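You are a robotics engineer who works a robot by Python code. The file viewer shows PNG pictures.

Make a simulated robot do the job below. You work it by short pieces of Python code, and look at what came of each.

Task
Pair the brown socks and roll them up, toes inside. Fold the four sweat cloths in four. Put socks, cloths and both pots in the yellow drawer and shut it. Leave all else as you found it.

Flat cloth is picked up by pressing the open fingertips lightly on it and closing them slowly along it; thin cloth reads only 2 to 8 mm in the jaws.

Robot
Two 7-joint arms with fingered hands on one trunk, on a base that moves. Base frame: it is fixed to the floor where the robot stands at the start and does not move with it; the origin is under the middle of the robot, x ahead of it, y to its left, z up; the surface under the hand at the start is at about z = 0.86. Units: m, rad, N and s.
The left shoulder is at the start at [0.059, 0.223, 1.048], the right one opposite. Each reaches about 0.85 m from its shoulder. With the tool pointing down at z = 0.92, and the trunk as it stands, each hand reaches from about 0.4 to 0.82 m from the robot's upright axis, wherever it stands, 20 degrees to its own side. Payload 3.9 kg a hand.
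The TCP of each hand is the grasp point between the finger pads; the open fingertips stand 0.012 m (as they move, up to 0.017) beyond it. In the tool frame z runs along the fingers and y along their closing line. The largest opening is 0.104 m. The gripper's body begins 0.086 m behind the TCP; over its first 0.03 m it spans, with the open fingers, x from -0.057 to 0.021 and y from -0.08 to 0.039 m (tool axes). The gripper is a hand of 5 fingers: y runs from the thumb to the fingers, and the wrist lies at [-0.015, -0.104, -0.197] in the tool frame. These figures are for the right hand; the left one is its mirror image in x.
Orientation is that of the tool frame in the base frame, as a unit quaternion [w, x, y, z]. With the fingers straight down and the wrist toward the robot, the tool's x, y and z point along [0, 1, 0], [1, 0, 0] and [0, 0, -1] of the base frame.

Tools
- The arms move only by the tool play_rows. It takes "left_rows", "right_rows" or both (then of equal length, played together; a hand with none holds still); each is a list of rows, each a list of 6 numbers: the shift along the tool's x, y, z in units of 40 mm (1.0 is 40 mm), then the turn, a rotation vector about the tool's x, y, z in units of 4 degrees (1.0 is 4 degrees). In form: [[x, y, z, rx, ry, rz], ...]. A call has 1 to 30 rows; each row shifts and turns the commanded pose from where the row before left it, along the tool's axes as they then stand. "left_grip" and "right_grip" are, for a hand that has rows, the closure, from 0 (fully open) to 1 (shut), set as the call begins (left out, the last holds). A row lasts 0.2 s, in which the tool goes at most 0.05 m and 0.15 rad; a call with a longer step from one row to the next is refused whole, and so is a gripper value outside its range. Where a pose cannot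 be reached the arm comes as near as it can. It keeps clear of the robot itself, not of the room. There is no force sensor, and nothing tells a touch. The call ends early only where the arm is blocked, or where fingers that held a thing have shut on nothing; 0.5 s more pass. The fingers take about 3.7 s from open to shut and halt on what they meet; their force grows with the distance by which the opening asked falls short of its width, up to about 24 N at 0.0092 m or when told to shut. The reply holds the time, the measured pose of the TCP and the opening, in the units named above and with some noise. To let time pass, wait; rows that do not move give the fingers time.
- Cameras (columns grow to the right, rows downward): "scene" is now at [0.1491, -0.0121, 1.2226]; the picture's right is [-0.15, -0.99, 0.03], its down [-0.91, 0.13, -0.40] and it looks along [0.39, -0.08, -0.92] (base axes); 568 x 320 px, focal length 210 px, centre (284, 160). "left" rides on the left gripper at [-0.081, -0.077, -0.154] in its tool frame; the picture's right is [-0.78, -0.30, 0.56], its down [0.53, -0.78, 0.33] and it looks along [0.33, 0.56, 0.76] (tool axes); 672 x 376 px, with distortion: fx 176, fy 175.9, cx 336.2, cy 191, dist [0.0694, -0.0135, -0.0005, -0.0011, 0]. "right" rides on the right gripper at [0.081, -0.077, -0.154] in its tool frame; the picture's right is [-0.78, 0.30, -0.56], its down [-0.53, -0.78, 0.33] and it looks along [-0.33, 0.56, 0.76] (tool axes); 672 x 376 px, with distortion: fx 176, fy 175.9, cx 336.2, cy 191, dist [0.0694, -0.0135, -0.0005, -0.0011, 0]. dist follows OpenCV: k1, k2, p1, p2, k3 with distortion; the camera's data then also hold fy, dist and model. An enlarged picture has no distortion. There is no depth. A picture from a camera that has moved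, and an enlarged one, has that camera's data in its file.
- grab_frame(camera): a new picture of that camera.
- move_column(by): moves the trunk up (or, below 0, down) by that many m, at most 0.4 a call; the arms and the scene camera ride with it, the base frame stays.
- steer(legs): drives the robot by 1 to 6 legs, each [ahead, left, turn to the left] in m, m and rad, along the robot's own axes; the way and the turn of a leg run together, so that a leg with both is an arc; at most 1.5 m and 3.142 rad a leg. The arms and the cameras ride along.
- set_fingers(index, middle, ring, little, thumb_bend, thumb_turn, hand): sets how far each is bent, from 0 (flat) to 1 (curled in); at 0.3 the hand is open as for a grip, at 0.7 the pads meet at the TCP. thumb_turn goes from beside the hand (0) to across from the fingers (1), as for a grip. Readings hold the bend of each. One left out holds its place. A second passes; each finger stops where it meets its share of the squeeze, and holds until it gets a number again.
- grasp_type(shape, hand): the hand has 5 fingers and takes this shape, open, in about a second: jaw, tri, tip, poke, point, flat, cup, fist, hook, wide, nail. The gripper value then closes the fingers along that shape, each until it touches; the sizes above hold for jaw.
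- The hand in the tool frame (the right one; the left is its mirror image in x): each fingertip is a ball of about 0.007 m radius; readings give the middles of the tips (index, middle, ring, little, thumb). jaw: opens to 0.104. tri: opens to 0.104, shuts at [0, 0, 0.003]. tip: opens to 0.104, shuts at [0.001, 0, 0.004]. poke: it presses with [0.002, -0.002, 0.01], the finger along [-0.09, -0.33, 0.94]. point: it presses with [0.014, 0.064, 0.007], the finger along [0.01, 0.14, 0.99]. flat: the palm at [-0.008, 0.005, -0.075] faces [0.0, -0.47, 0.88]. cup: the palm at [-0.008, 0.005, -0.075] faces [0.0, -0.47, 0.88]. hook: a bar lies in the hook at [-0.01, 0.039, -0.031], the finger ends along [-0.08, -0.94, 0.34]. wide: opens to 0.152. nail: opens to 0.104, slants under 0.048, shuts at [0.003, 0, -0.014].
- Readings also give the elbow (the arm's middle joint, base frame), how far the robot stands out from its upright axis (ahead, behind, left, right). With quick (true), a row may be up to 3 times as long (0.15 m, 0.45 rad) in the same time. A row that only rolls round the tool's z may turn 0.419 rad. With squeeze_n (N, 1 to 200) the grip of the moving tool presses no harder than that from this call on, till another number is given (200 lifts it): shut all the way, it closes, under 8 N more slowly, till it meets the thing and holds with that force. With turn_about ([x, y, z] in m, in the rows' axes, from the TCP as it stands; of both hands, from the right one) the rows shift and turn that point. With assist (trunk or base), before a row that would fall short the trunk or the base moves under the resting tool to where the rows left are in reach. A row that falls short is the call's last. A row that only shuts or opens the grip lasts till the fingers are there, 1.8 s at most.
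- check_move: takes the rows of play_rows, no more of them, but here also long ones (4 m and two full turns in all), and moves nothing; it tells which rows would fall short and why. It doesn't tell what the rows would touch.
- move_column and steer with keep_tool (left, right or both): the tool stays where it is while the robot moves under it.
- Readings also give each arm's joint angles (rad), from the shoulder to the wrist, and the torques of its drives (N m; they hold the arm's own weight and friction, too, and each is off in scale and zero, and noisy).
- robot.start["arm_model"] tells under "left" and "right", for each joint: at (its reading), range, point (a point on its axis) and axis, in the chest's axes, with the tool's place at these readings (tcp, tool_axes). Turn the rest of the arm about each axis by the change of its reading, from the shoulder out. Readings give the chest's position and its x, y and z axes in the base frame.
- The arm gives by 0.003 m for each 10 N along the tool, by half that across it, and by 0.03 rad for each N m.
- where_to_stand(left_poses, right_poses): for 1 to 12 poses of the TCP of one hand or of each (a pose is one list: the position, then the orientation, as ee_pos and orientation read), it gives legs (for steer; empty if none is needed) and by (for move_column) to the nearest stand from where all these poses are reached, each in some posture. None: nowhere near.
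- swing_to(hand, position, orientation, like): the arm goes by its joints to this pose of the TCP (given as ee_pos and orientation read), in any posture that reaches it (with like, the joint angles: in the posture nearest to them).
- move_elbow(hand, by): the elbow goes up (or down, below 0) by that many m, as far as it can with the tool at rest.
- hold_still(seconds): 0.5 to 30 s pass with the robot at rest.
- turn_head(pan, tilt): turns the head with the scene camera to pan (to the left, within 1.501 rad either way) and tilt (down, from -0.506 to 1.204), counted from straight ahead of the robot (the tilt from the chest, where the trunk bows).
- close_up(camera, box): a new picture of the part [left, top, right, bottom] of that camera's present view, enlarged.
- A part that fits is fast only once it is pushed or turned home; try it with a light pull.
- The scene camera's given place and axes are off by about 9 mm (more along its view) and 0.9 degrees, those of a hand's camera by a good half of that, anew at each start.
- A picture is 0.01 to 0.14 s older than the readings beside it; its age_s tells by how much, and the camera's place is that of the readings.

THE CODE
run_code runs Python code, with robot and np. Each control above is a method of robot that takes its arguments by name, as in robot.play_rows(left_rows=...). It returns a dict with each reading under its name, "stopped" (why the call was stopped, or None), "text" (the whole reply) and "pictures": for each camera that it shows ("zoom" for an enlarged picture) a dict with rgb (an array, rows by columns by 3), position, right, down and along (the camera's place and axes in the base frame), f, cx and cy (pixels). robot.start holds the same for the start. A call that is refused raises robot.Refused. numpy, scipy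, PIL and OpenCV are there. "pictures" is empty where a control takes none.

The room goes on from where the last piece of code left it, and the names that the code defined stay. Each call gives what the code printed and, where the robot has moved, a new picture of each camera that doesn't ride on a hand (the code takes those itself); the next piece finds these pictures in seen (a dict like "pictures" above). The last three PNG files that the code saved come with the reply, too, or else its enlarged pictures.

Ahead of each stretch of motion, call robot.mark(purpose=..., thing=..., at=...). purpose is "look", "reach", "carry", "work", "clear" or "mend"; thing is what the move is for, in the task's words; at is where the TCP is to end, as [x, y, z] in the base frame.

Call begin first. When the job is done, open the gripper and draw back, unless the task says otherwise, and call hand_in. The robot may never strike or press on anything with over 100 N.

Request:
begin()

```text
The code runs in /workdir/runs/start0.
clock: 0.0
left_ee_pos: [0.5472, 0.1962, 0.9341]
left_orientation: [-0.001, 0.707, 0.707, -0.002]
left_finger_gap: 0.1036
left_shape: jaw
left_bend: [0.3, 0.3, 0.3, 0.3, 0.3, 0.97]
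left_fingertips: [[-0.0058, 0.0578, 0.0038], [0.0112, 0.0585, 0.0037], [0.0279, 0.0603, 0.0003], [0.0432, 0.0569, -0.0193], [0.0002, -0.0593, 0.0015]]
left_joint angles: [1.353, 0.695, -0.764, 1.93, 0.88, -1.794, 0.836]
left_joint torques: [13.37, 2.18, 4.92, 2.6, -0.97, 0.68, -0.01]
left_elbow: [0.305, 0.422, 0.962]
right_ee_pos: [0.4397, -0.2458, 0.9345]
right_orientation: [-0.001, 0.707, 0.707, -0.001]
right_finger_gap: 0.1037
right_shape: jaw
right_bend: [0.3, 0.3, 0.3, 0.3, 0.3, 0.97]
right_fingertips: [[0.0067, 0.0578, 0.0034], [-0.0112, 0.0586, 0.0041], [-0.0281, 0.0584, 0.0005], [-0.0425, 0.057, -0.0188], [-0.0005, -0.0584, 0.0014]]
right_joint angles: [1.251, 1.023, -0.642, 2.318, -2.032, 1.799, -2.162]
right_joint torques: [10.82, 3.64, 5.87, 0.21, -0.58, -0.49, -0.03]
right_elbow: [0.226, -0.497, 0.977]
trunk travel left (down, up): [-0.172, 0.219]
robot x, y, heading: [-0.0025, -0.0016, 0.003]
stands out: [0.62, 0.42, 0.5, 0.57]
chest position: [0.0214, -0.0004, 1.054]
chest axes: [[0.985, 0.0001, -0.1723], [0.0, 1.0, 0.0004], [0.1723, -0.0004, 0.985]]
head pan, tilt: [-0.15, 0.984]
at 0 s; pictures: scene
```

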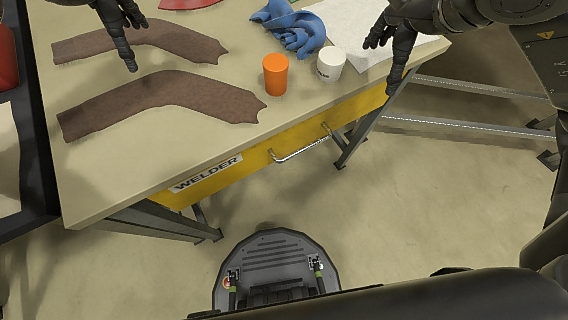

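```python
from PIL import Image
import pprint
print(robot.start.keys())
for k,v in robot.start.items():
    if k not in('pictures','text'): print(k, v)
print({k:(v if k!='rgb' else v.shape) for k,v in robot.start['pictures']['scene'].items()})
def save(p,name,scale=1):
    im=Image.fromarray(np.asarray(p['rgb']).astype(np.uint8))
    if scale!=1: im=im.resize((int(im.width*scale),int(im.height*scale)),Image.LANCZOS)
    im.save(name)
P={}
for c in ['scene','left','right']:
    r=robot.grab_frame(camera=c); P[c]=r['pictures'][c]
    save(P[c],f'{c}0.png',2)
```

```text
dict_keys(['stopped', 'text', 'clock', 'left_ee_pos', 'left_orientation', 'left_finger_gap', 'left_shape', 'left_bend', 'left_fingertips', 'left_joint angles', 'left_joint torques', 'left_elbow', 'right_ee_pos', 'right_orientation', 'right_finger_gap', 'right_shape', 'right_bend', 'right_fingertips', 'right_joint angles', 'right_joint torques', 'right_elbow', 'trunk travel left (down, up)', 'robot x, y, heading', 'stands out', 'chest position', 'chest axes', 'head pan, tilt', 'pictures', 'arm_model'])
stopped None
clock 0.0
left_ee_pos [0.5472, 0.1962, 0.9341]
left_orientation [-0.001, 0.707, 0.707, -0.002]
left_finger_gap 0.1036
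left_shape jaw
left_bend [0.3, 0.3, 0.3, 0.3, 0.3, 0.97]
left_fingertips [[-0.0058, 0.0578, 0.0038], [0.0112, 0.0585, 0.0037], [0.0279, 0.0603, 0.0003], [0.0432, 0.0569, -0.0193], [0.0002, -0.0593, 0.0015]]
left_joint angles [1.353, 0.695, -0.764, 1.93, 0.88, -1.794, 0.836]
left_joint torques [13.37, 2.18, 4.92, 2.6, -0.97, 0.68, -0.01]
left_elbow [0.305, 0.422, 0.962]
right_ee_pos [0.4397, -0.2458, 0.9345]
right_orientation [-0.001, 0.707, 0.707, -0.001]
right_finger_gap 0.1037
right_shape jaw
right_bend [0.3, 0.3, 0.3, 0.3, 0.3, 0.97]
right_fingertips [[0.0067, 0.0578, 0.0034], [-0.0112, 0.0586, 0.0041], [-0.0281, 0.0584, 0.0005], [-0.0425, 0.057, -0.0188], [-0.0005, -0.0584, 0.0014]]
right_joint angles [1.251, 1.023, -0.642, 2.318, -2.032, 1.799, -2.162]
right_joint torques [10.82, 3.64, 5.87, 0.21, -0.58, -0.49, -0.03]
right_elbow [0.226, -0.497, 0.977]
trunk travel left (down, up) [-0.172, 0.219]
robot x, y, heading [-0.0025, -0.0016, 0.003]
stands out [0.62, 0.42, 0.5, 0.57]
chest position [0.0214, -0.0004, 1.054]
chest axes [[0.985, 0.0001, -0.1723], [0.0, 1.0, 0.0004], [0.1723, -0.0004, 0.985]]
head pan, tilt [-0.15, 0.984]
arm_model {'left': {'at': [1.35298, 0.69482, -0.76358, 1.93068, 0.88034, -1.7942, 0.83671], 'range': [[-1.15192, 2.96706], [-0.40143, 2.56563], [-2.56563, 2.56563], [0.03491, 2.51327], [-2.86234, 2.86234], [-2.00713, 2.00713], [-3.00197, 3.00197]], 'point': [[0.038, 0.1539, 0.0003], [0.038, 0.2234, 0.0003], [0.1118, 0.2863, -0.0159], [0.2956, 0.4225, -0.0415], [0.3414, 0.3609, 0.0207], [0.4, 0.2123, 0.1502], [0.4402, 0.2122, 0.1126]], 'axis': [[-0.0001, -1.0, 0.0004], [0.2143, 0.0003, 0.9768], [-0.7503, -0.6402, 0.1649], [0.3035, -0.5552, -0.7744], [-0.2853, 0.7225, -0.6298], [-0.5075, -0.6713, -0.5402], [-0.7296, 0.0014, 0.6838]], 'slides': [False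, False, False, False, False, False, False], 'tcp': [0.5367, 0.1969, -0.0263], 'tool_axes': [[-0.0003, 1.0, -0.0024], [0.9852, 0.0007, 0.1712], [0.1712, -0.0023, -0.9852]]}, 'right': {'at': [1.25158, 1.02364, -0.64176, 2.3171, -2.03174, 1.80013, -2.16264], 'range': [[-1.15192, 2.96706], [-0.40143, 2.56563], [-2.56563, 2.56563], [0.03491, 2.51327], [-2.86234, 2.86234], [-2.00713, 2.00713], [-3.00197, 3.00197]], 'point': [[0.038, -0.1532, 0.0004], [0.038, -0.2227, 0.0005], [0.0866, -0.3066, -0.0155], [0.2146, -0.4962, -0.0406], [0.2517, -0.4263, 0.0186], [0.2937, -0.26, 0.132], [0.3339, -0.26, 0.0944]], 'axis': [[-0.0001, -1.0, 0.0004], [-0.3121, -0.0003, -0.95], [0.4942, -0.8541, -0.1621], [-0.4631, -0.4165, 0.7823], [0.2046, 0.8086, 0.5516], [-0.5663, 0.5574, -0.6071], [0.731, -0.0006, -0.6824]], 'slides': [False, False, False, False, False, False, False], 'tcp': [0.4307, -0.2452, -0.0442], 'tool_axes': [[0.0, 1.0, -0.0008], [0.9849, 0.0001, 0.1731], [0.1731, -0.0008, -0.9849]]}}
{'position': array([ 0.1491, -0.0121,  1.2226]), 'right': array([-0.1477, -0.9887,  0.0255]), 'down': array([-0.9069,  0.1251, -0.4024]), 'along': array([ 0.3947, -0.0825, -0.9151]), 'f': 209.5, 'cx': 284.0, 'cy': 160.0, 'age_s': 0.11, 'rgb': (320, 568, 3)}
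at 0 s; pictures: scene0.png, left0.png, right0.png
```

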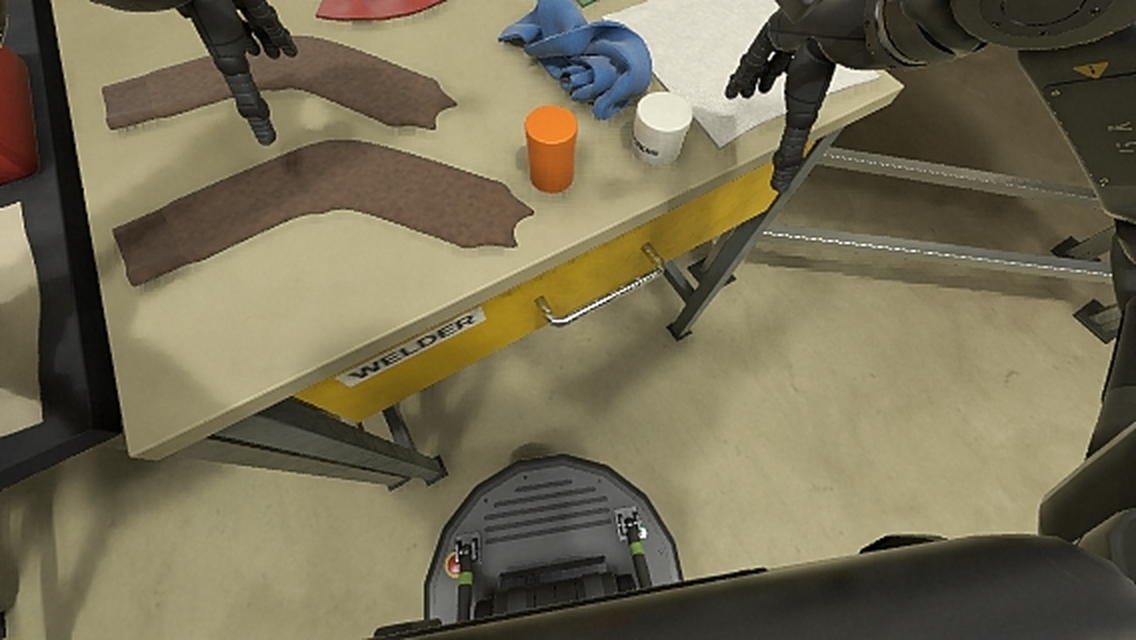

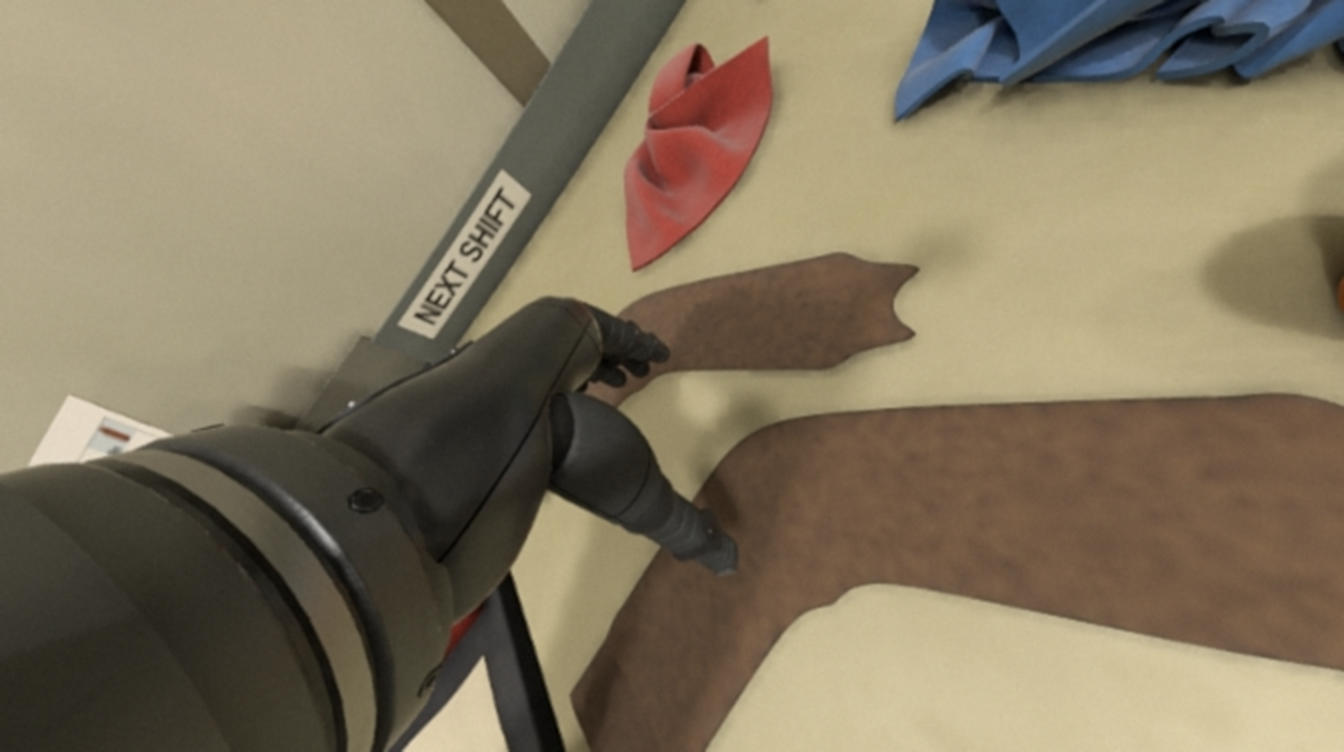

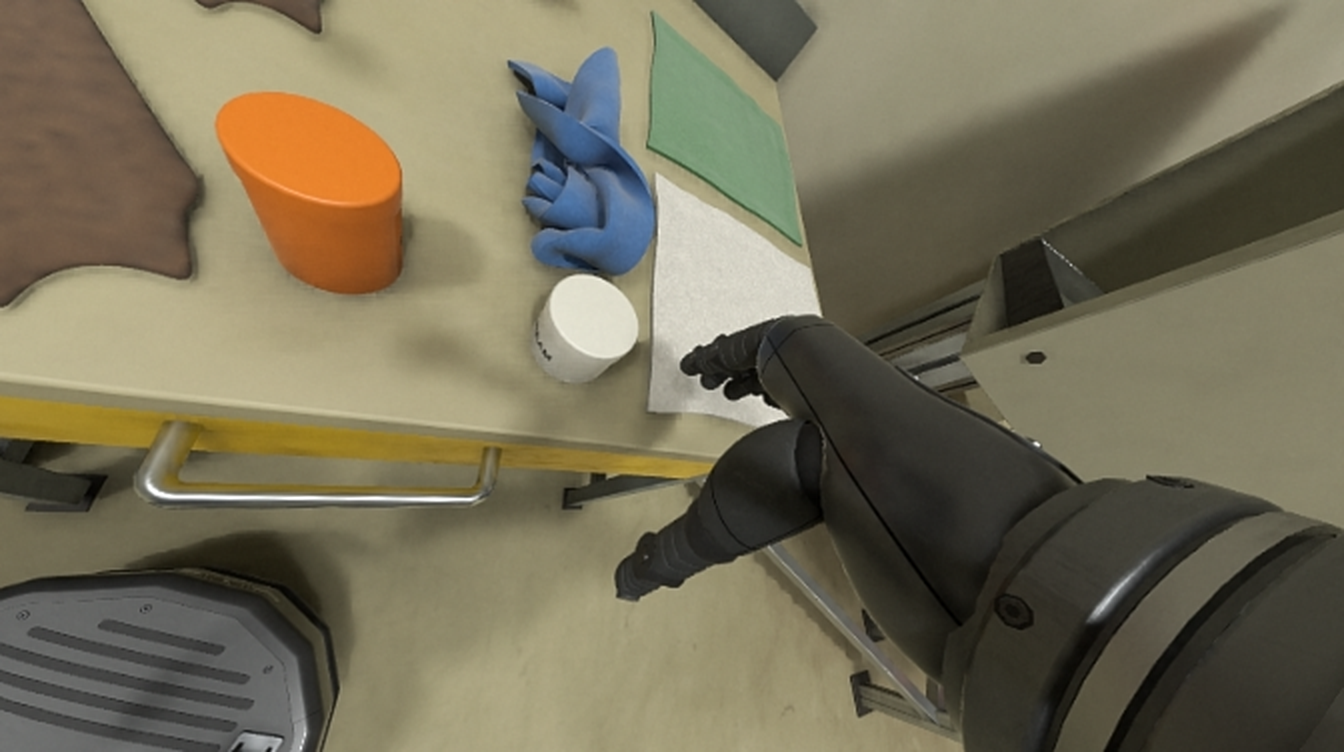

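```python
robot.mark(purpose="look", thing="the bench with socks and cloths", at=[0.5472,0.1962,0.9341])
r=robot.turn_head(pan=0.0,tilt=0.55)
print(r['text'])
r=robot.grab_frame(camera='scene'); S1=r['pictures']['scene']; save(S1,'s1.png',2.5)
print({k:(v if k!='rgb' else v.shape) for k,v in S1.items()})
print({k:(v if k!='rgb' else v.shape) for k,v in P['left'].items()})
```

```text
clock: 1.3
left_ee_pos: [0.5472, 0.196, 0.934]
left_orientation: [-0.001, 0.707, 0.707, -0.002]
left_finger_gap: 0.1036
left_shape: jaw
left_bend: [0.3, 0.3, 0.3, 0.3, 0.3, 0.97]
left_fingertips: [[-0.0058, 0.0578, 0.0038], [0.0112, 0.0585, 0.0037], [0.0279, 0.0603, 0.0003], [0.0432, 0.0569, -0.0193], [0.0002, -0.0593, 0.0015]]
left_joint angles: [1.353, 0.695, -0.764, 1.93, 0.88, -1.794, 0.836]
left_joint torques: [13.62, 2.51, 4.49, 2.39, -0.98, 0.65, 0.0]
left_elbow: [0.306, 0.422, 0.962]
right_ee_pos: [0.4397, -0.2461, 0.9344]
right_orientation: [-0.001, 0.707, 0.707, -0.001]
right_finger_gap: 0.1037
right_shape: jaw
right_bend: [0.3, 0.3, 0.3, 0.3, 0.3, 0.97]
right_fingertips: [[0.0067, 0.0578, 0.0034], [-0.0112, 0.0586, 0.0041], [-0.0281, 0.0584, 0.0005], [-0.0425, 0.057, -0.0188], [-0.0005, -0.0584, 0.0014]]
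right_joint angles: [1.251, 1.025, -0.641, 2.316, -2.032, 1.799, -2.162]
right_joint torques: [10.76, 3.84, 5.72, -0.01, -0.64, -0.46, -0.01]
right_elbow: [0.226, -0.497, 0.977]
trunk travel left (down, up): [-0.172, 0.219]
robot x, y, heading: [-0.0025, -0.0016, 0.003]
stands out: [0.62, 0.42, 0.5, 0.57]
chest position: [0.0214, -0.0004, 1.054]
chest axes: [[0.985, 0.0001, -0.1723], [0.0, 1.0, 0.0004], [0.1723, -0.0004, 0.985]]
head pan, tilt: [-0.002, 0.552]
{'position': array([ 1.7940e-01, -7.0000e-04,  1.2572e+00]), 'right': array([-1.5e-03, -1.0e+00, -1.0e-04]), 'down': array([-0.6628,  0.0011, -0.7488]), 'along': array([ 0.7488, -0.0011, -0.6628]), 'f': 209.5, 'cx': 284.0, 'cy': 160.0, 'age_s': 0.1, 'rgb': (320, 568, 3)}
{'position': array([0.4712, 0.1145, 1.0888]), 'right': array([-0.296 , -0.7773, -0.5552]), 'down': array([-0.7792,  0.5327, -0.3304]), 'along': array([ 0.5526,  0.3348, -0.7633]), 'f': 176.0, 'cx': 336.2, 'cy': 191.0, 'fy': 175.9, 'dist': array([ 0.0694, -0.0135, -0.0005, -0.0011,  0.    ]), 'model': 'radial', 'age_s': 0.118, 'rgb': (376, 672, 3)}
at 1 s; pictures: scene, s1.png
```

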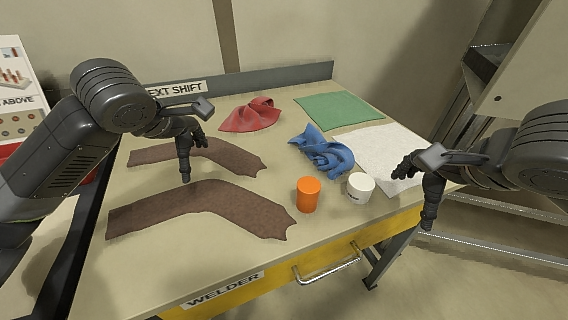

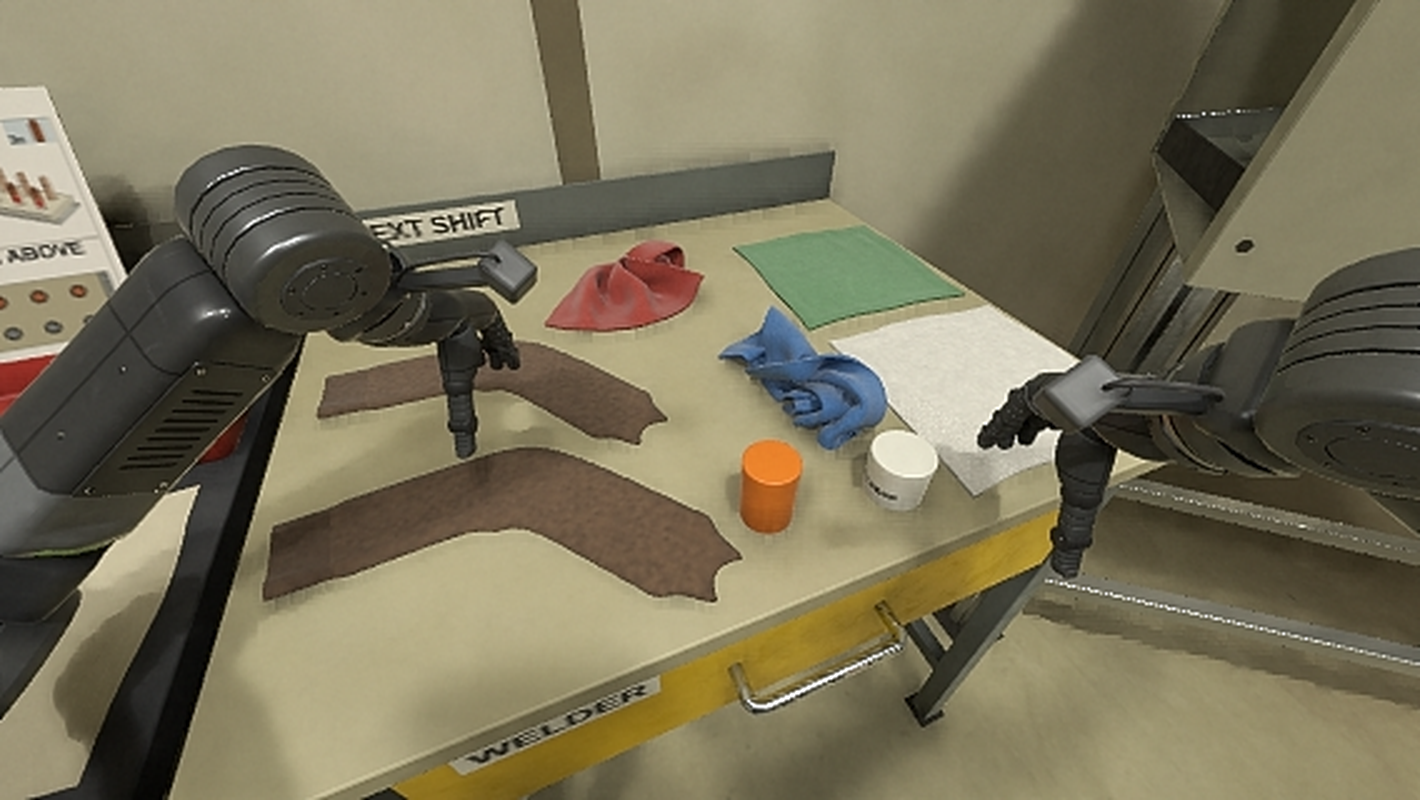

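```python
import cv2
from scipy.spatial.transform import Rotation as Rot
def proj(p,X):
    X=np.asarray(X,float); d=X-np.asarray(p['position'])
    x=d@np.asarray(p['right']); y=d@np.asarray(p['down']); z=d@np.asarray(p['along'])
    zz=np.where(z>1e-6,z,np.nan)
    a=x/zz; b=y/zz
    if p.get('dist') is not None and np.any(np.asarray(p['dist'])!=0):
        k1,k2,p1,p2,k3=p['dist']; r2=a*a+b*b; g=1+k1*r2+k2*r2**2+k3*r2**3
        g=np.where(r2>5.0,np.nan,g)
        a,b=a*g+2*p1*a*b+p2*(r2+2*a*a), b*g+p1*(r2+2*b*b)+2*p2*a*b
    return np.stack([p['cx']+p['f']*a,p['cy']+p.get('fy',p['f'])*b],-1)
def ray(p,u,v):
    a=(u-p['cx'])/p['f']; b=(v-p['cy'])/p.get('fy',p['f'])
    if p.get('dist') is not None and np.any(np.asarray(p['dist'])!=0):
        k1,k2,p1,p2,k3=p['dist']; a0,b0=a,b
        for _ in range(50):
            r2=a*a+b*b; g=1+k1*r2+k2*r2**2+k3*r2**3
            a,b=(a0-2*p1*a*b-p2*(r2+2*a*a))/g,(b0-p1*(r2+2*b*b)-2*p2*a*b)/g
    d=a*np.asarray(p['right'])+b*np.asarray(p['down'])+np.asarray(p['along'])
    return np.asarray(p['position']),d/np.linalg.norm(d)
def onz(p,u,v,z=0.86):
    o,d=ray(p,u,v); return o+d*(z-o[2])/d[2]
def tri(obs):
    A=np.zeros((3,3));b=np.zeros(3);rs=[]
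    for p,u,v in obs:
        o,d=ray(p,u,v); M=np.eye(3)-np.outer(d,d); A+=M;b+=M@o; rs.append((o,M))
    X=np.linalg.solve(A,b)
    return X,[round(float(np.linalg.norm(M@(X-o))),4) for o,M in rs]
def ortho(p,x0,x1,y0,y1,z=0.86,res=0.001,grid=0.05,name=None):
    xs=np.arange(x1,x0,-res); ys=np.arange(y1,y0,-res)
    X,Y=np.meshgrid(xs,ys,indexing='ij')
    uv=proj(p,np.stack([X,Y,np.full_like(X,z)],-1))
    uv=np.nan_to_num(uv,nan=-10)
    im=cv2.remap(np.asarray(p['rgb']).astype(np.uint8),uv[...,0].astype(np.float32),uv[...,1].astype(np.float32),cv2.INTER_CUBIC)
    im=np.ascontiguousarray(im)
    if grid:
        ov=im.copy()
        for x in np.arange(np.ceil(x0/grid)*grid,x1,grid):
            r_=int(round((x1-x)/res)); cv2.line(ov,(0,r_),(im.shape[1],r_),(0,0,0),1)
        for y in np.arange(np.ceil(y0/grid)*grid,y1,grid):
            c=int(round((y1-y)/res)); cv2.line(ov,(c,0),(c,im.shape[0]),(0,0,0),1)
        im=cv2.addWeighted(ov,0.25,im,0.75,0)
        for x in np.arange(np.ceil(x0/grid)*grid,x1,grid):
            r_=int(round((x1-x)/res)); cv2.putText(im,f'{x:.2f}',(2,r_-2),0,0.4,(255,255,0),1)
        for y in np.arange(np.ceil(y0/grid)*grid,y1,grid):
            c=int(round((y1-y)/res)); cv2.putText(im,f'{y:.2f}',(c-15,12),0,0.4,(255,255,0),1)
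    if name: Image.fromarray(im).save(name)
    return im
ortho(S1,0.15,1.2,-0.6,0.6,name='o1.png')
Z1=robot.close_up(camera='scene',box=[205,80,405,193])['pictures']['zoom']; save(Z1,'z1.png',2)
Z2=robot.close_up(camera='scene',box=[280,110,470,217])['pictures']['zoom']; save(Z2,'z2.png',2)
print({k:(v if k!='rgb' else v.shape) for k,v in Z1.items()})
```

```text
{'position': array([ 1.7940e-01, -7.0000e-04,  1.2572e+00]), 'right': array([-1.5e-03, -1.0e+00, -1.0e-04]), 'down': array([-0.6628,  0.0011, -0.7488]), 'along': array([ 0.7488, -0.0011, -0.6628]), 'f': 593.3, 'cx': 224.5, 'cy': 226.5, 'age_s': 0.1, 'rgb': (320, 568, 3)}
at 1 s; pictures: o1.png, z1.png, z2.png
```

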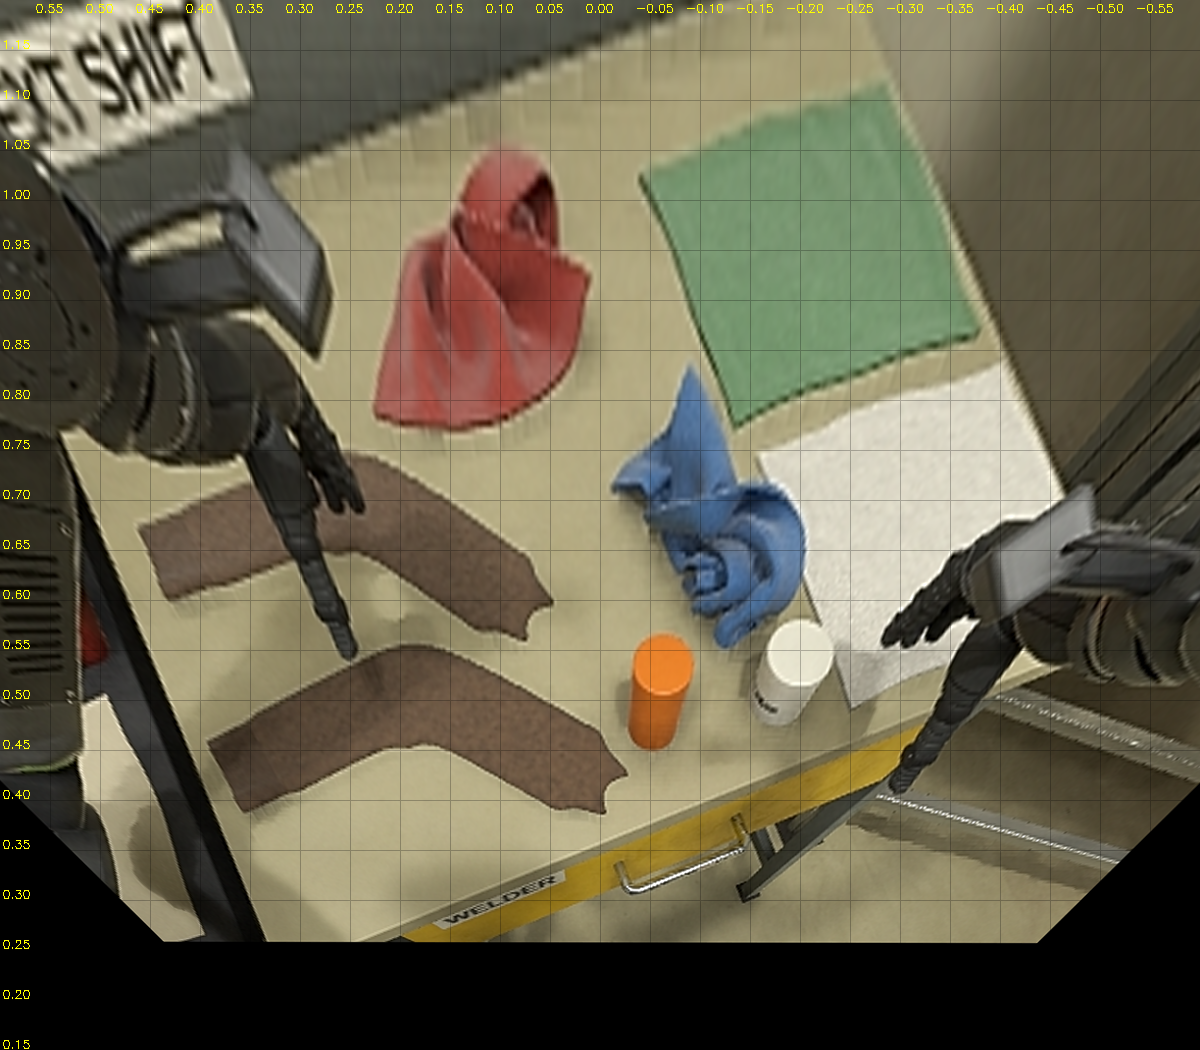

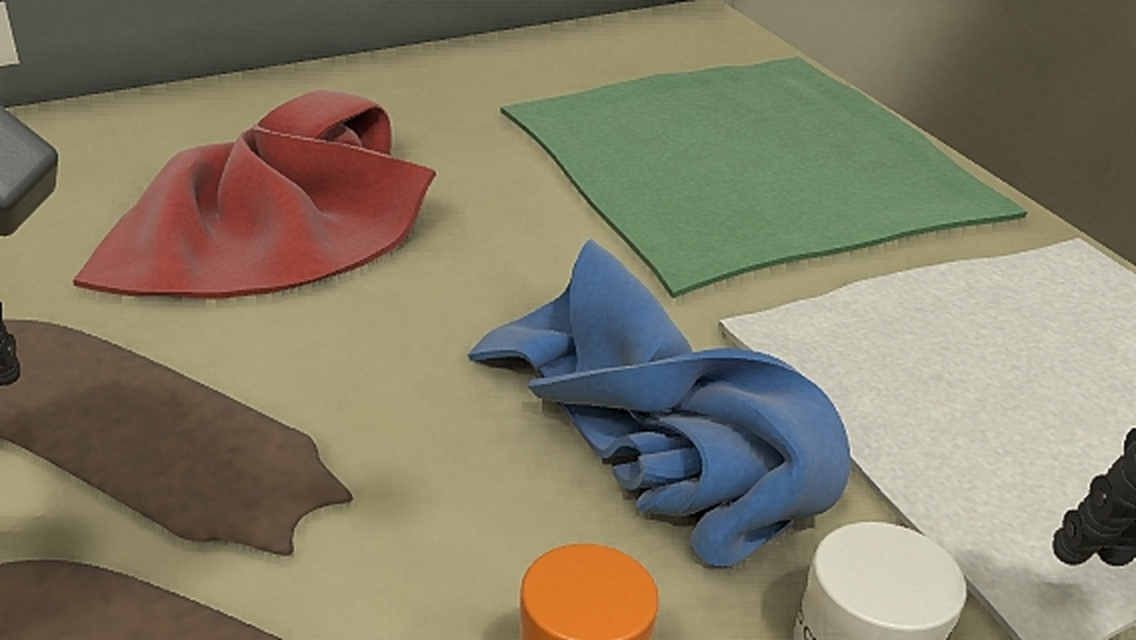

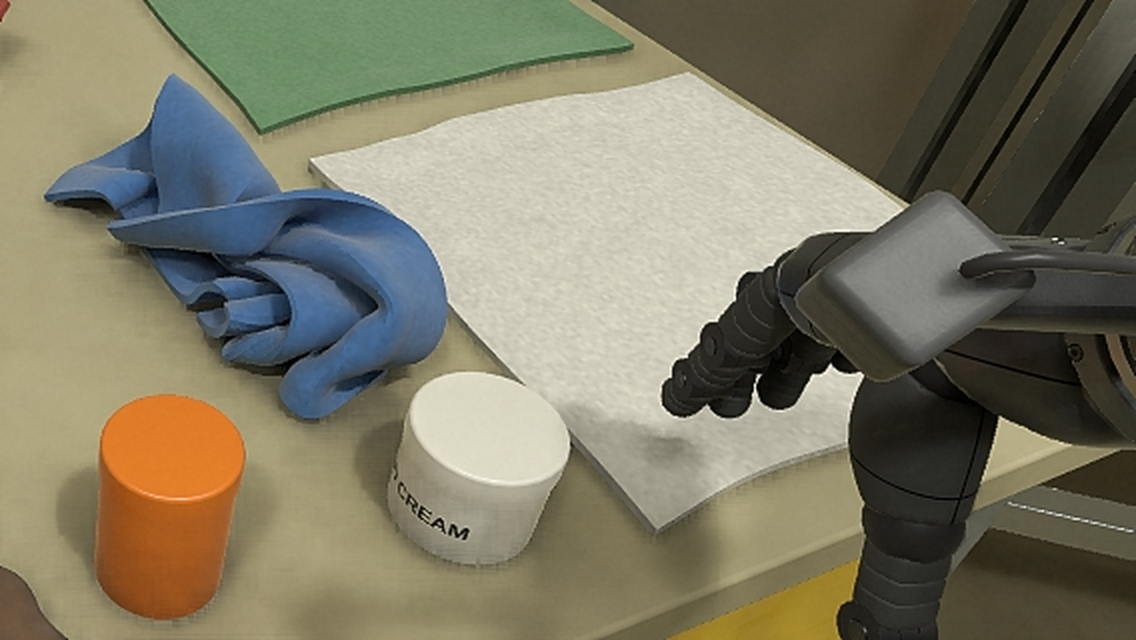

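```python
S0=P['scene'];L0=P['left'];R0=P['right']
def o(p,u,v,s): return (p,(u+0.5)/s-0.5+0.5,(v+0.5)/s-0.5+0.5)
T={
'far toe a':[o(L0,918,269,2),o(S0,457,104,2),o(S1,667,420,2.5)],
'far toe b':[o(L0,915,336,2),o(S0,436,128,2),o(S1,640,443,2.5),o(R0,321,33,2)],
'near toe a':[o(R0,201,178,2),o(S0,533,212,2),o(S1,741,557,2.5)],
'near toe b':[o(R0,190,277,2),o(S0,515,246,2),o(S1,716,601,2.5)],
'white near':[o(R0,649,412,2),o(S0,720,147,2),o(S1,975,494,2.5)],
'white farleft':[o(R0,657,173,2),o(S1,830,343,2.5)],
'green nl':[o(R0,647,147,2),o(S1,810,329,2.5)],
'green fl':[o(R0,652,11,2),o(S1,733,248,2.5)],
'green nr':[o(R0,801,245,2),o(S1,963,294,2.5)],
'red l':[o(L0,633,270,2),o(S1,545,324,2.5),o(S0,316,16,2)],
'red r':[o(L0,768,37,2),o(S1,703,275,2.5)],
'blue l':[o(L0,895,121,2),o(S1,719,357,2.5),o(R0,508,62,2),o(S0,498,39,2)],
'orange top':[o(R0,305,148,2),o(S1,771,461,2.5),o(S0,551,124,2)],
'white top':[o(R0,594,315,2),o(S1,902,453,2.5),o(S0,664,111,2)],
'handle L':[o(R0,150,490,2),o(S1,752,706,2.5),o(S0,556,321,2)],
'handle R':[o(R0,484,495,2),o(S1,902,642,2.5),o(S0,661,270,2)],
'handle L root':[o(R0,183,428,2),o(S1,737,668,2.5),o(S0,541,301,2)],
'handle R root':[o(R0,492,450,2),o(S1,881,607,2.5),o(S0,647,248,2)],
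}
for k,v in T.items():
    X,e=tri(v); print(k,X.round(4),e)
a=ortho(S0,0.1,0.85,-0.55,0.55,name='o0.png')
b=ortho(R0,0.3,1.2,-0.6,0.3,name='oR.png')
c=ortho(L0,0.3,1.2,-0.2,0.6,name='oL.png')
```

```text
far toe a [0.5919 0.0429 0.8695] [0.005, 0.0016, 0.0055]
far toe b [0.5851 0.0638 0.8453] [0.0142, 0.011, 0.014, 0.0261]
near toe a [ 0.4379 -0.0244  0.8706] [0.0266, 0.0099, 0.0168]
near toe b [ 0.4337 -0.0028  0.7976] [0.0126, 0.002, 0.0145]
white near [ 0.4891 -0.2502  0.8672] [0.0021, 0.0028, 0.002]
white farleft [ 0.7424 -0.1599  0.86  ] [0.0021, 0.0021]
green nl [ 0.7736 -0.1376  0.8579] [0.0005, 0.0005]
green fl [ 1.0243 -0.0423  0.8565] [0.0001, 0.0001]
green nr [ 0.8565 -0.3739  0.8643] [0.0006, 0.0006]
red l [0.7167 0.1948 0.9067] [0.0062, 0.0036, 0.0027]
red r [0.8265 0.0072 0.911 ] [0.0001, 0.0001]
blue l [ 0.7073 -0.015   0.8647] [0.0026, 0.0032, 0.0033, 0.0041]
orange top [ 0.4737 -0.0531  0.9302] [0.0027, 0.0017, 0.004]
white top [ 0.5034 -0.1763  0.9087] [0.0018, 0.0026, 0.0034]
handle L [ 0.3494 -0.0407  0.7469] [0.0029, 0.0034, 0.0044]
handle R [ 0.4113 -0.1927  0.7339] [0.0016, 0.003, 0.0033]
handle L root [ 0.3818 -0.027   0.7444] [0.002, 0.0019, 0.0034]
handle R root [ 0.4439 -0.1782  0.7414] [0.0007, 0.0031, 0.0028]
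at 1 s; pictures: o0.png, oR.png, oL.png
```

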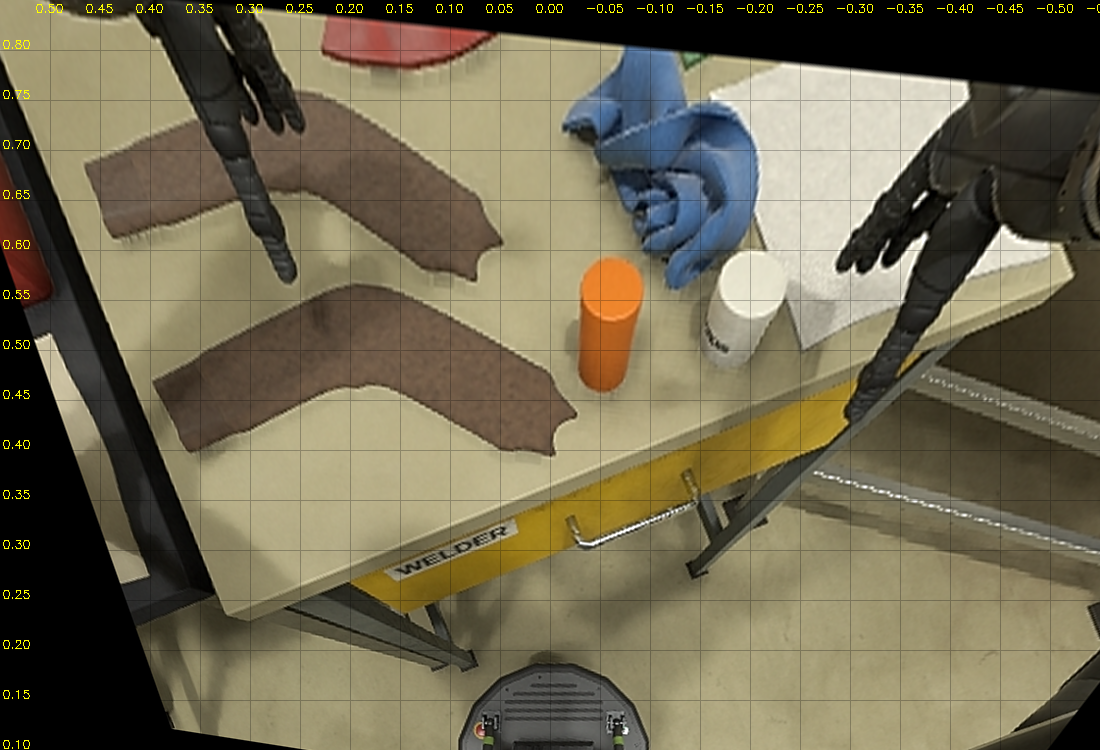

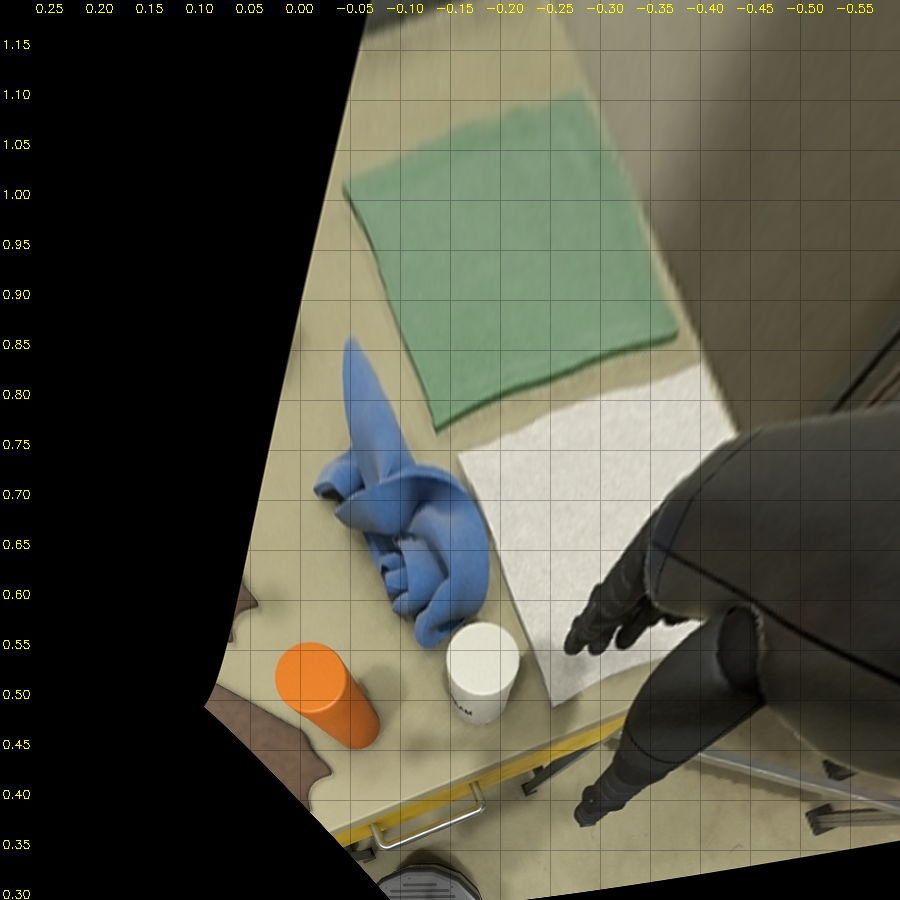

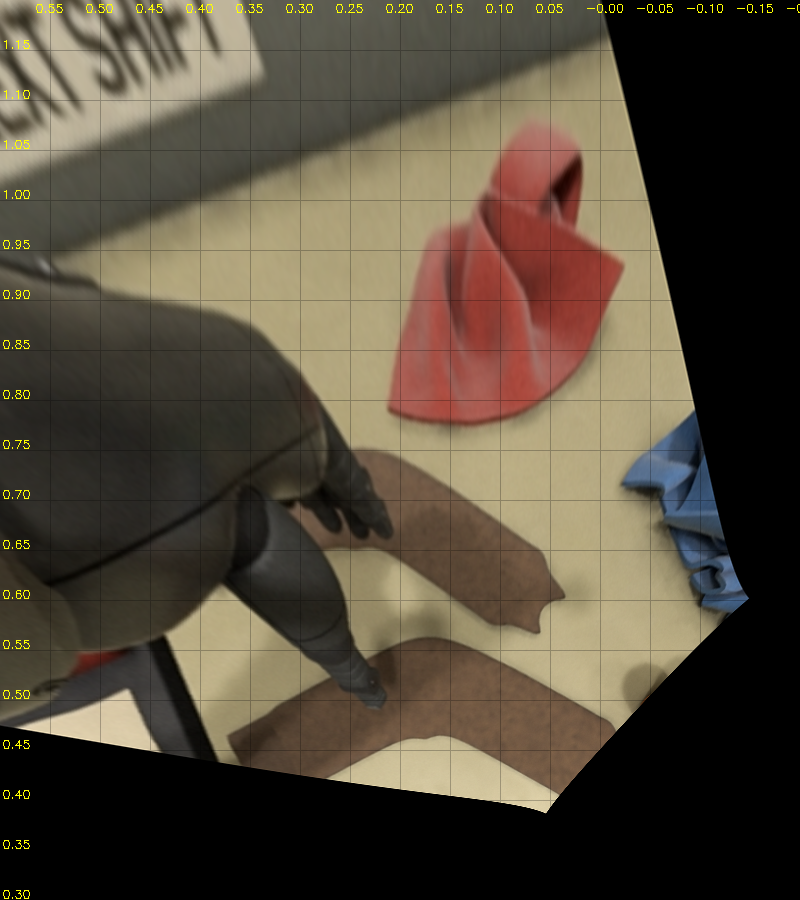

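```python
from scipy.optimize import least_squares
AM=robot.start['arm_model']
TH=np.radians(22.2); U=np.array([np.cos(TH),np.sin(TH),0]); V=np.array([-np.sin(TH),np.cos(TH),0]); Zv=np.array([0,0,1.])
def B(u,v,z): return u*U+v*V+z*Zv
def toB(X): X=np.asarray(X); return np.stack([X@U,X@V,X[...,2]],-1)
def q2R(q): return Rot.from_quat([q[1],q[2],q[3],q[0]]).as_matrix()
def R2q(R): q=Rot.from_matrix(R).as_quat(); return [float(q[3]),float(q[0]),float(q[1]),float(q[2])]
def rv(v):
    return cv2.Rodrigues(np.asarray(v,float))[0]
def fk(h,q):
    m=AM[h]; R=np.eye(3); t=np.zeros(3); pts=[];axs=[]
    for i in range(7):
        p=np.array(m['point'][i]); a=np.array(m['axis'][i]); a=a/np.linalg.norm(a)
        pts.append(R@p+t); axs.append(R@a)
        Ri=rv(a*(q[i]-m['at'][i])); t=R@(p-Ri@p)+t; R=R@Ri
    return R@np.array(m['tcp'])+t, R@np.array(m['tool_axes']).T, np.array(pts),np.array(axs)
def chest(r): return np.array(r['chest position']),np.array(r['chest axes']).T
st=robot.start
for h in ['left','right']:
    p,R,pts,axs=fk(h,st[h+'_joint angles']); c,C=chest(st); print(h,c+C@p,(C@R).round(2),(c+pts@C.T).round(3))
    print('wrist pts in tool',((pts-p)@R).round(3)[-3:], (axs@R).round(2)[-1])
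def ik(h,pos,R,c,C,q0,iters=80):
    lo,hi=np.array(AM[h]['range']).T; lo=lo+0.03; hi=hi-0.03
    pt=C.T@(np.asarray(pos)-c); Rt=C.T@R; q=np.array(q0,float)
    for _ in range(iters):
        p,Rr,pts,axs=fk(h,q)
        e=np.r_[pt-p,0.3*cv2.Rodrigues(Rt@Rr.T)[0].ravel()]
        if np.linalg.norm(e)<3e-4: break
        J=np.vstack([np.cross(axs,p-pts).T,0.3*axs.T])
        for k in range(3):
            dq=J.T@np.linalg.solve(J@J.T+1e-4*np.eye(6),e)
            bad=((q<=lo+1e-6)&(dq<0))|((q>=hi-1e-6)&(dq>0))
            if not bad.any(): break
            J[:,bad]=0
        dq*=min(1,0.25/np.abs(dq).max()); q=np.clip(q+dq,lo,hi)
    return q,float(np.linalg.norm(e)),c+pts@C.T
def ori(yaw,tilt=0,roll=0):
    # yaw (deg, base frame): heading of tool y; tilt>0: wrist low, fingers point along heading; roll about heading
    R0=np.array([[0,1,0],[1,0,0],[0,0,-1.]]).T
    return rv([0,0,np.radians(yaw)])@rv([np.radians(roll),0,0])@rv([0,-np.radians(tilt),0])@R0
print(ori(0,30).round(2))
r=robot.check_move(right_rows=[[0,8,0,0,0,0]]); print(r)
```

```text
left [0.54567427 0.19679584 0.93553674] [[-0.  1. -0.]
 [ 1.  0. -0.]
 [-0. -0. -1.]] [[0.059 0.154 1.048]
 [0.059 0.223 1.048]
 [0.129 0.286 1.019]
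 [0.305 0.422 0.962]
 [0.361 0.361 1.016]
 [0.441 0.212 1.133]
 [0.475 0.212 1.089]]
wrist pts in tool [[ 0.164 -0.184 -0.08 ]
 [ 0.015 -0.104 -0.197]
 [ 0.015 -0.071 -0.153]] [-0.  -0.6 -0.8]
right [ 0.43793959 -0.24493056  0.9359643 ] [[-0.  1.  0.]
 [ 1.  0.  0.]
 [ 0.  0. -1.]] [[ 0.059 -0.154  1.048]
 [ 0.059 -0.223  1.048]
 [ 0.104 -0.307  1.024]
 [ 0.226 -0.496  0.977]
 [ 0.273 -0.426  1.029]
 [ 0.333 -0.26   1.133]
 [ 0.366 -0.26   1.089]]
wrist pts in tool [[-0.181 -0.166 -0.093]
 [-0.015 -0.104 -0.197]
 [-0.015 -0.071 -0.153]] [-0.   0.6  0.8]
[[ 0.    0.87  0.5 ]
 [ 1.    0.    0.  ]
 [ 0.    0.5  -0.87]]
{'stopped': None, 'text': 'every row is in reach\nright fingertips at the last pose, as now bent (base frame): [[0.817, -0.239, 0.933], [0.818, -0.256, 0.932], [0.818, -0.273, 0.936], [0.816, -0.288, 0.955], [0.7, -0.245, 0.934]]', 'every row is in reach': '', 'right fingertips at the last pose, as now bent (base frame)': [[0.817, -0.239, 0.933], [0.818, -0.256, 0.932], [0.818, -0.273, 0.936], [0.816, -0.288, 0.955], [0.7, -0.245, 0.934]], 'pictures': {}}
at 1 s; pictures: scene
```

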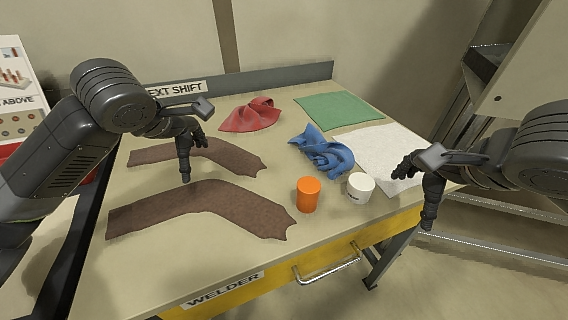

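```python
def zoom(cam,box,name=None,scale=2):
    z=robot.close_up(camera=cam,box=[int(b) for b in box])['pictures']['zoom']
    if name: save(z,name,scale)
    return z
Za=zoom('scene',[95,125,315,249],'za.png')
Zb=zoom('right',[0,0,200,150],'zb.png')
Zc=zoom('left',[280,0,480,200],'zc.png')
print({k:(v if k!='rgb' else v.shape) for k,v in Zb.items()})
```

```text
{'position': array([ 0.3632, -0.1645,  1.0885]), 'right': array([ 0.2986, -0.776 ,  0.5555]), 'down': array([-0.7766, -0.536 , -0.3311]), 'along': array([ 0.5547, -0.3324, -0.7628]), 'f': 461.6, 'cx': 874.1, 'cy': 475.6, 'age_s': 0.096, 'rgb': (378, 672, 3)}
at 1 s; pictures: za.png, zb.png, zc.png
```

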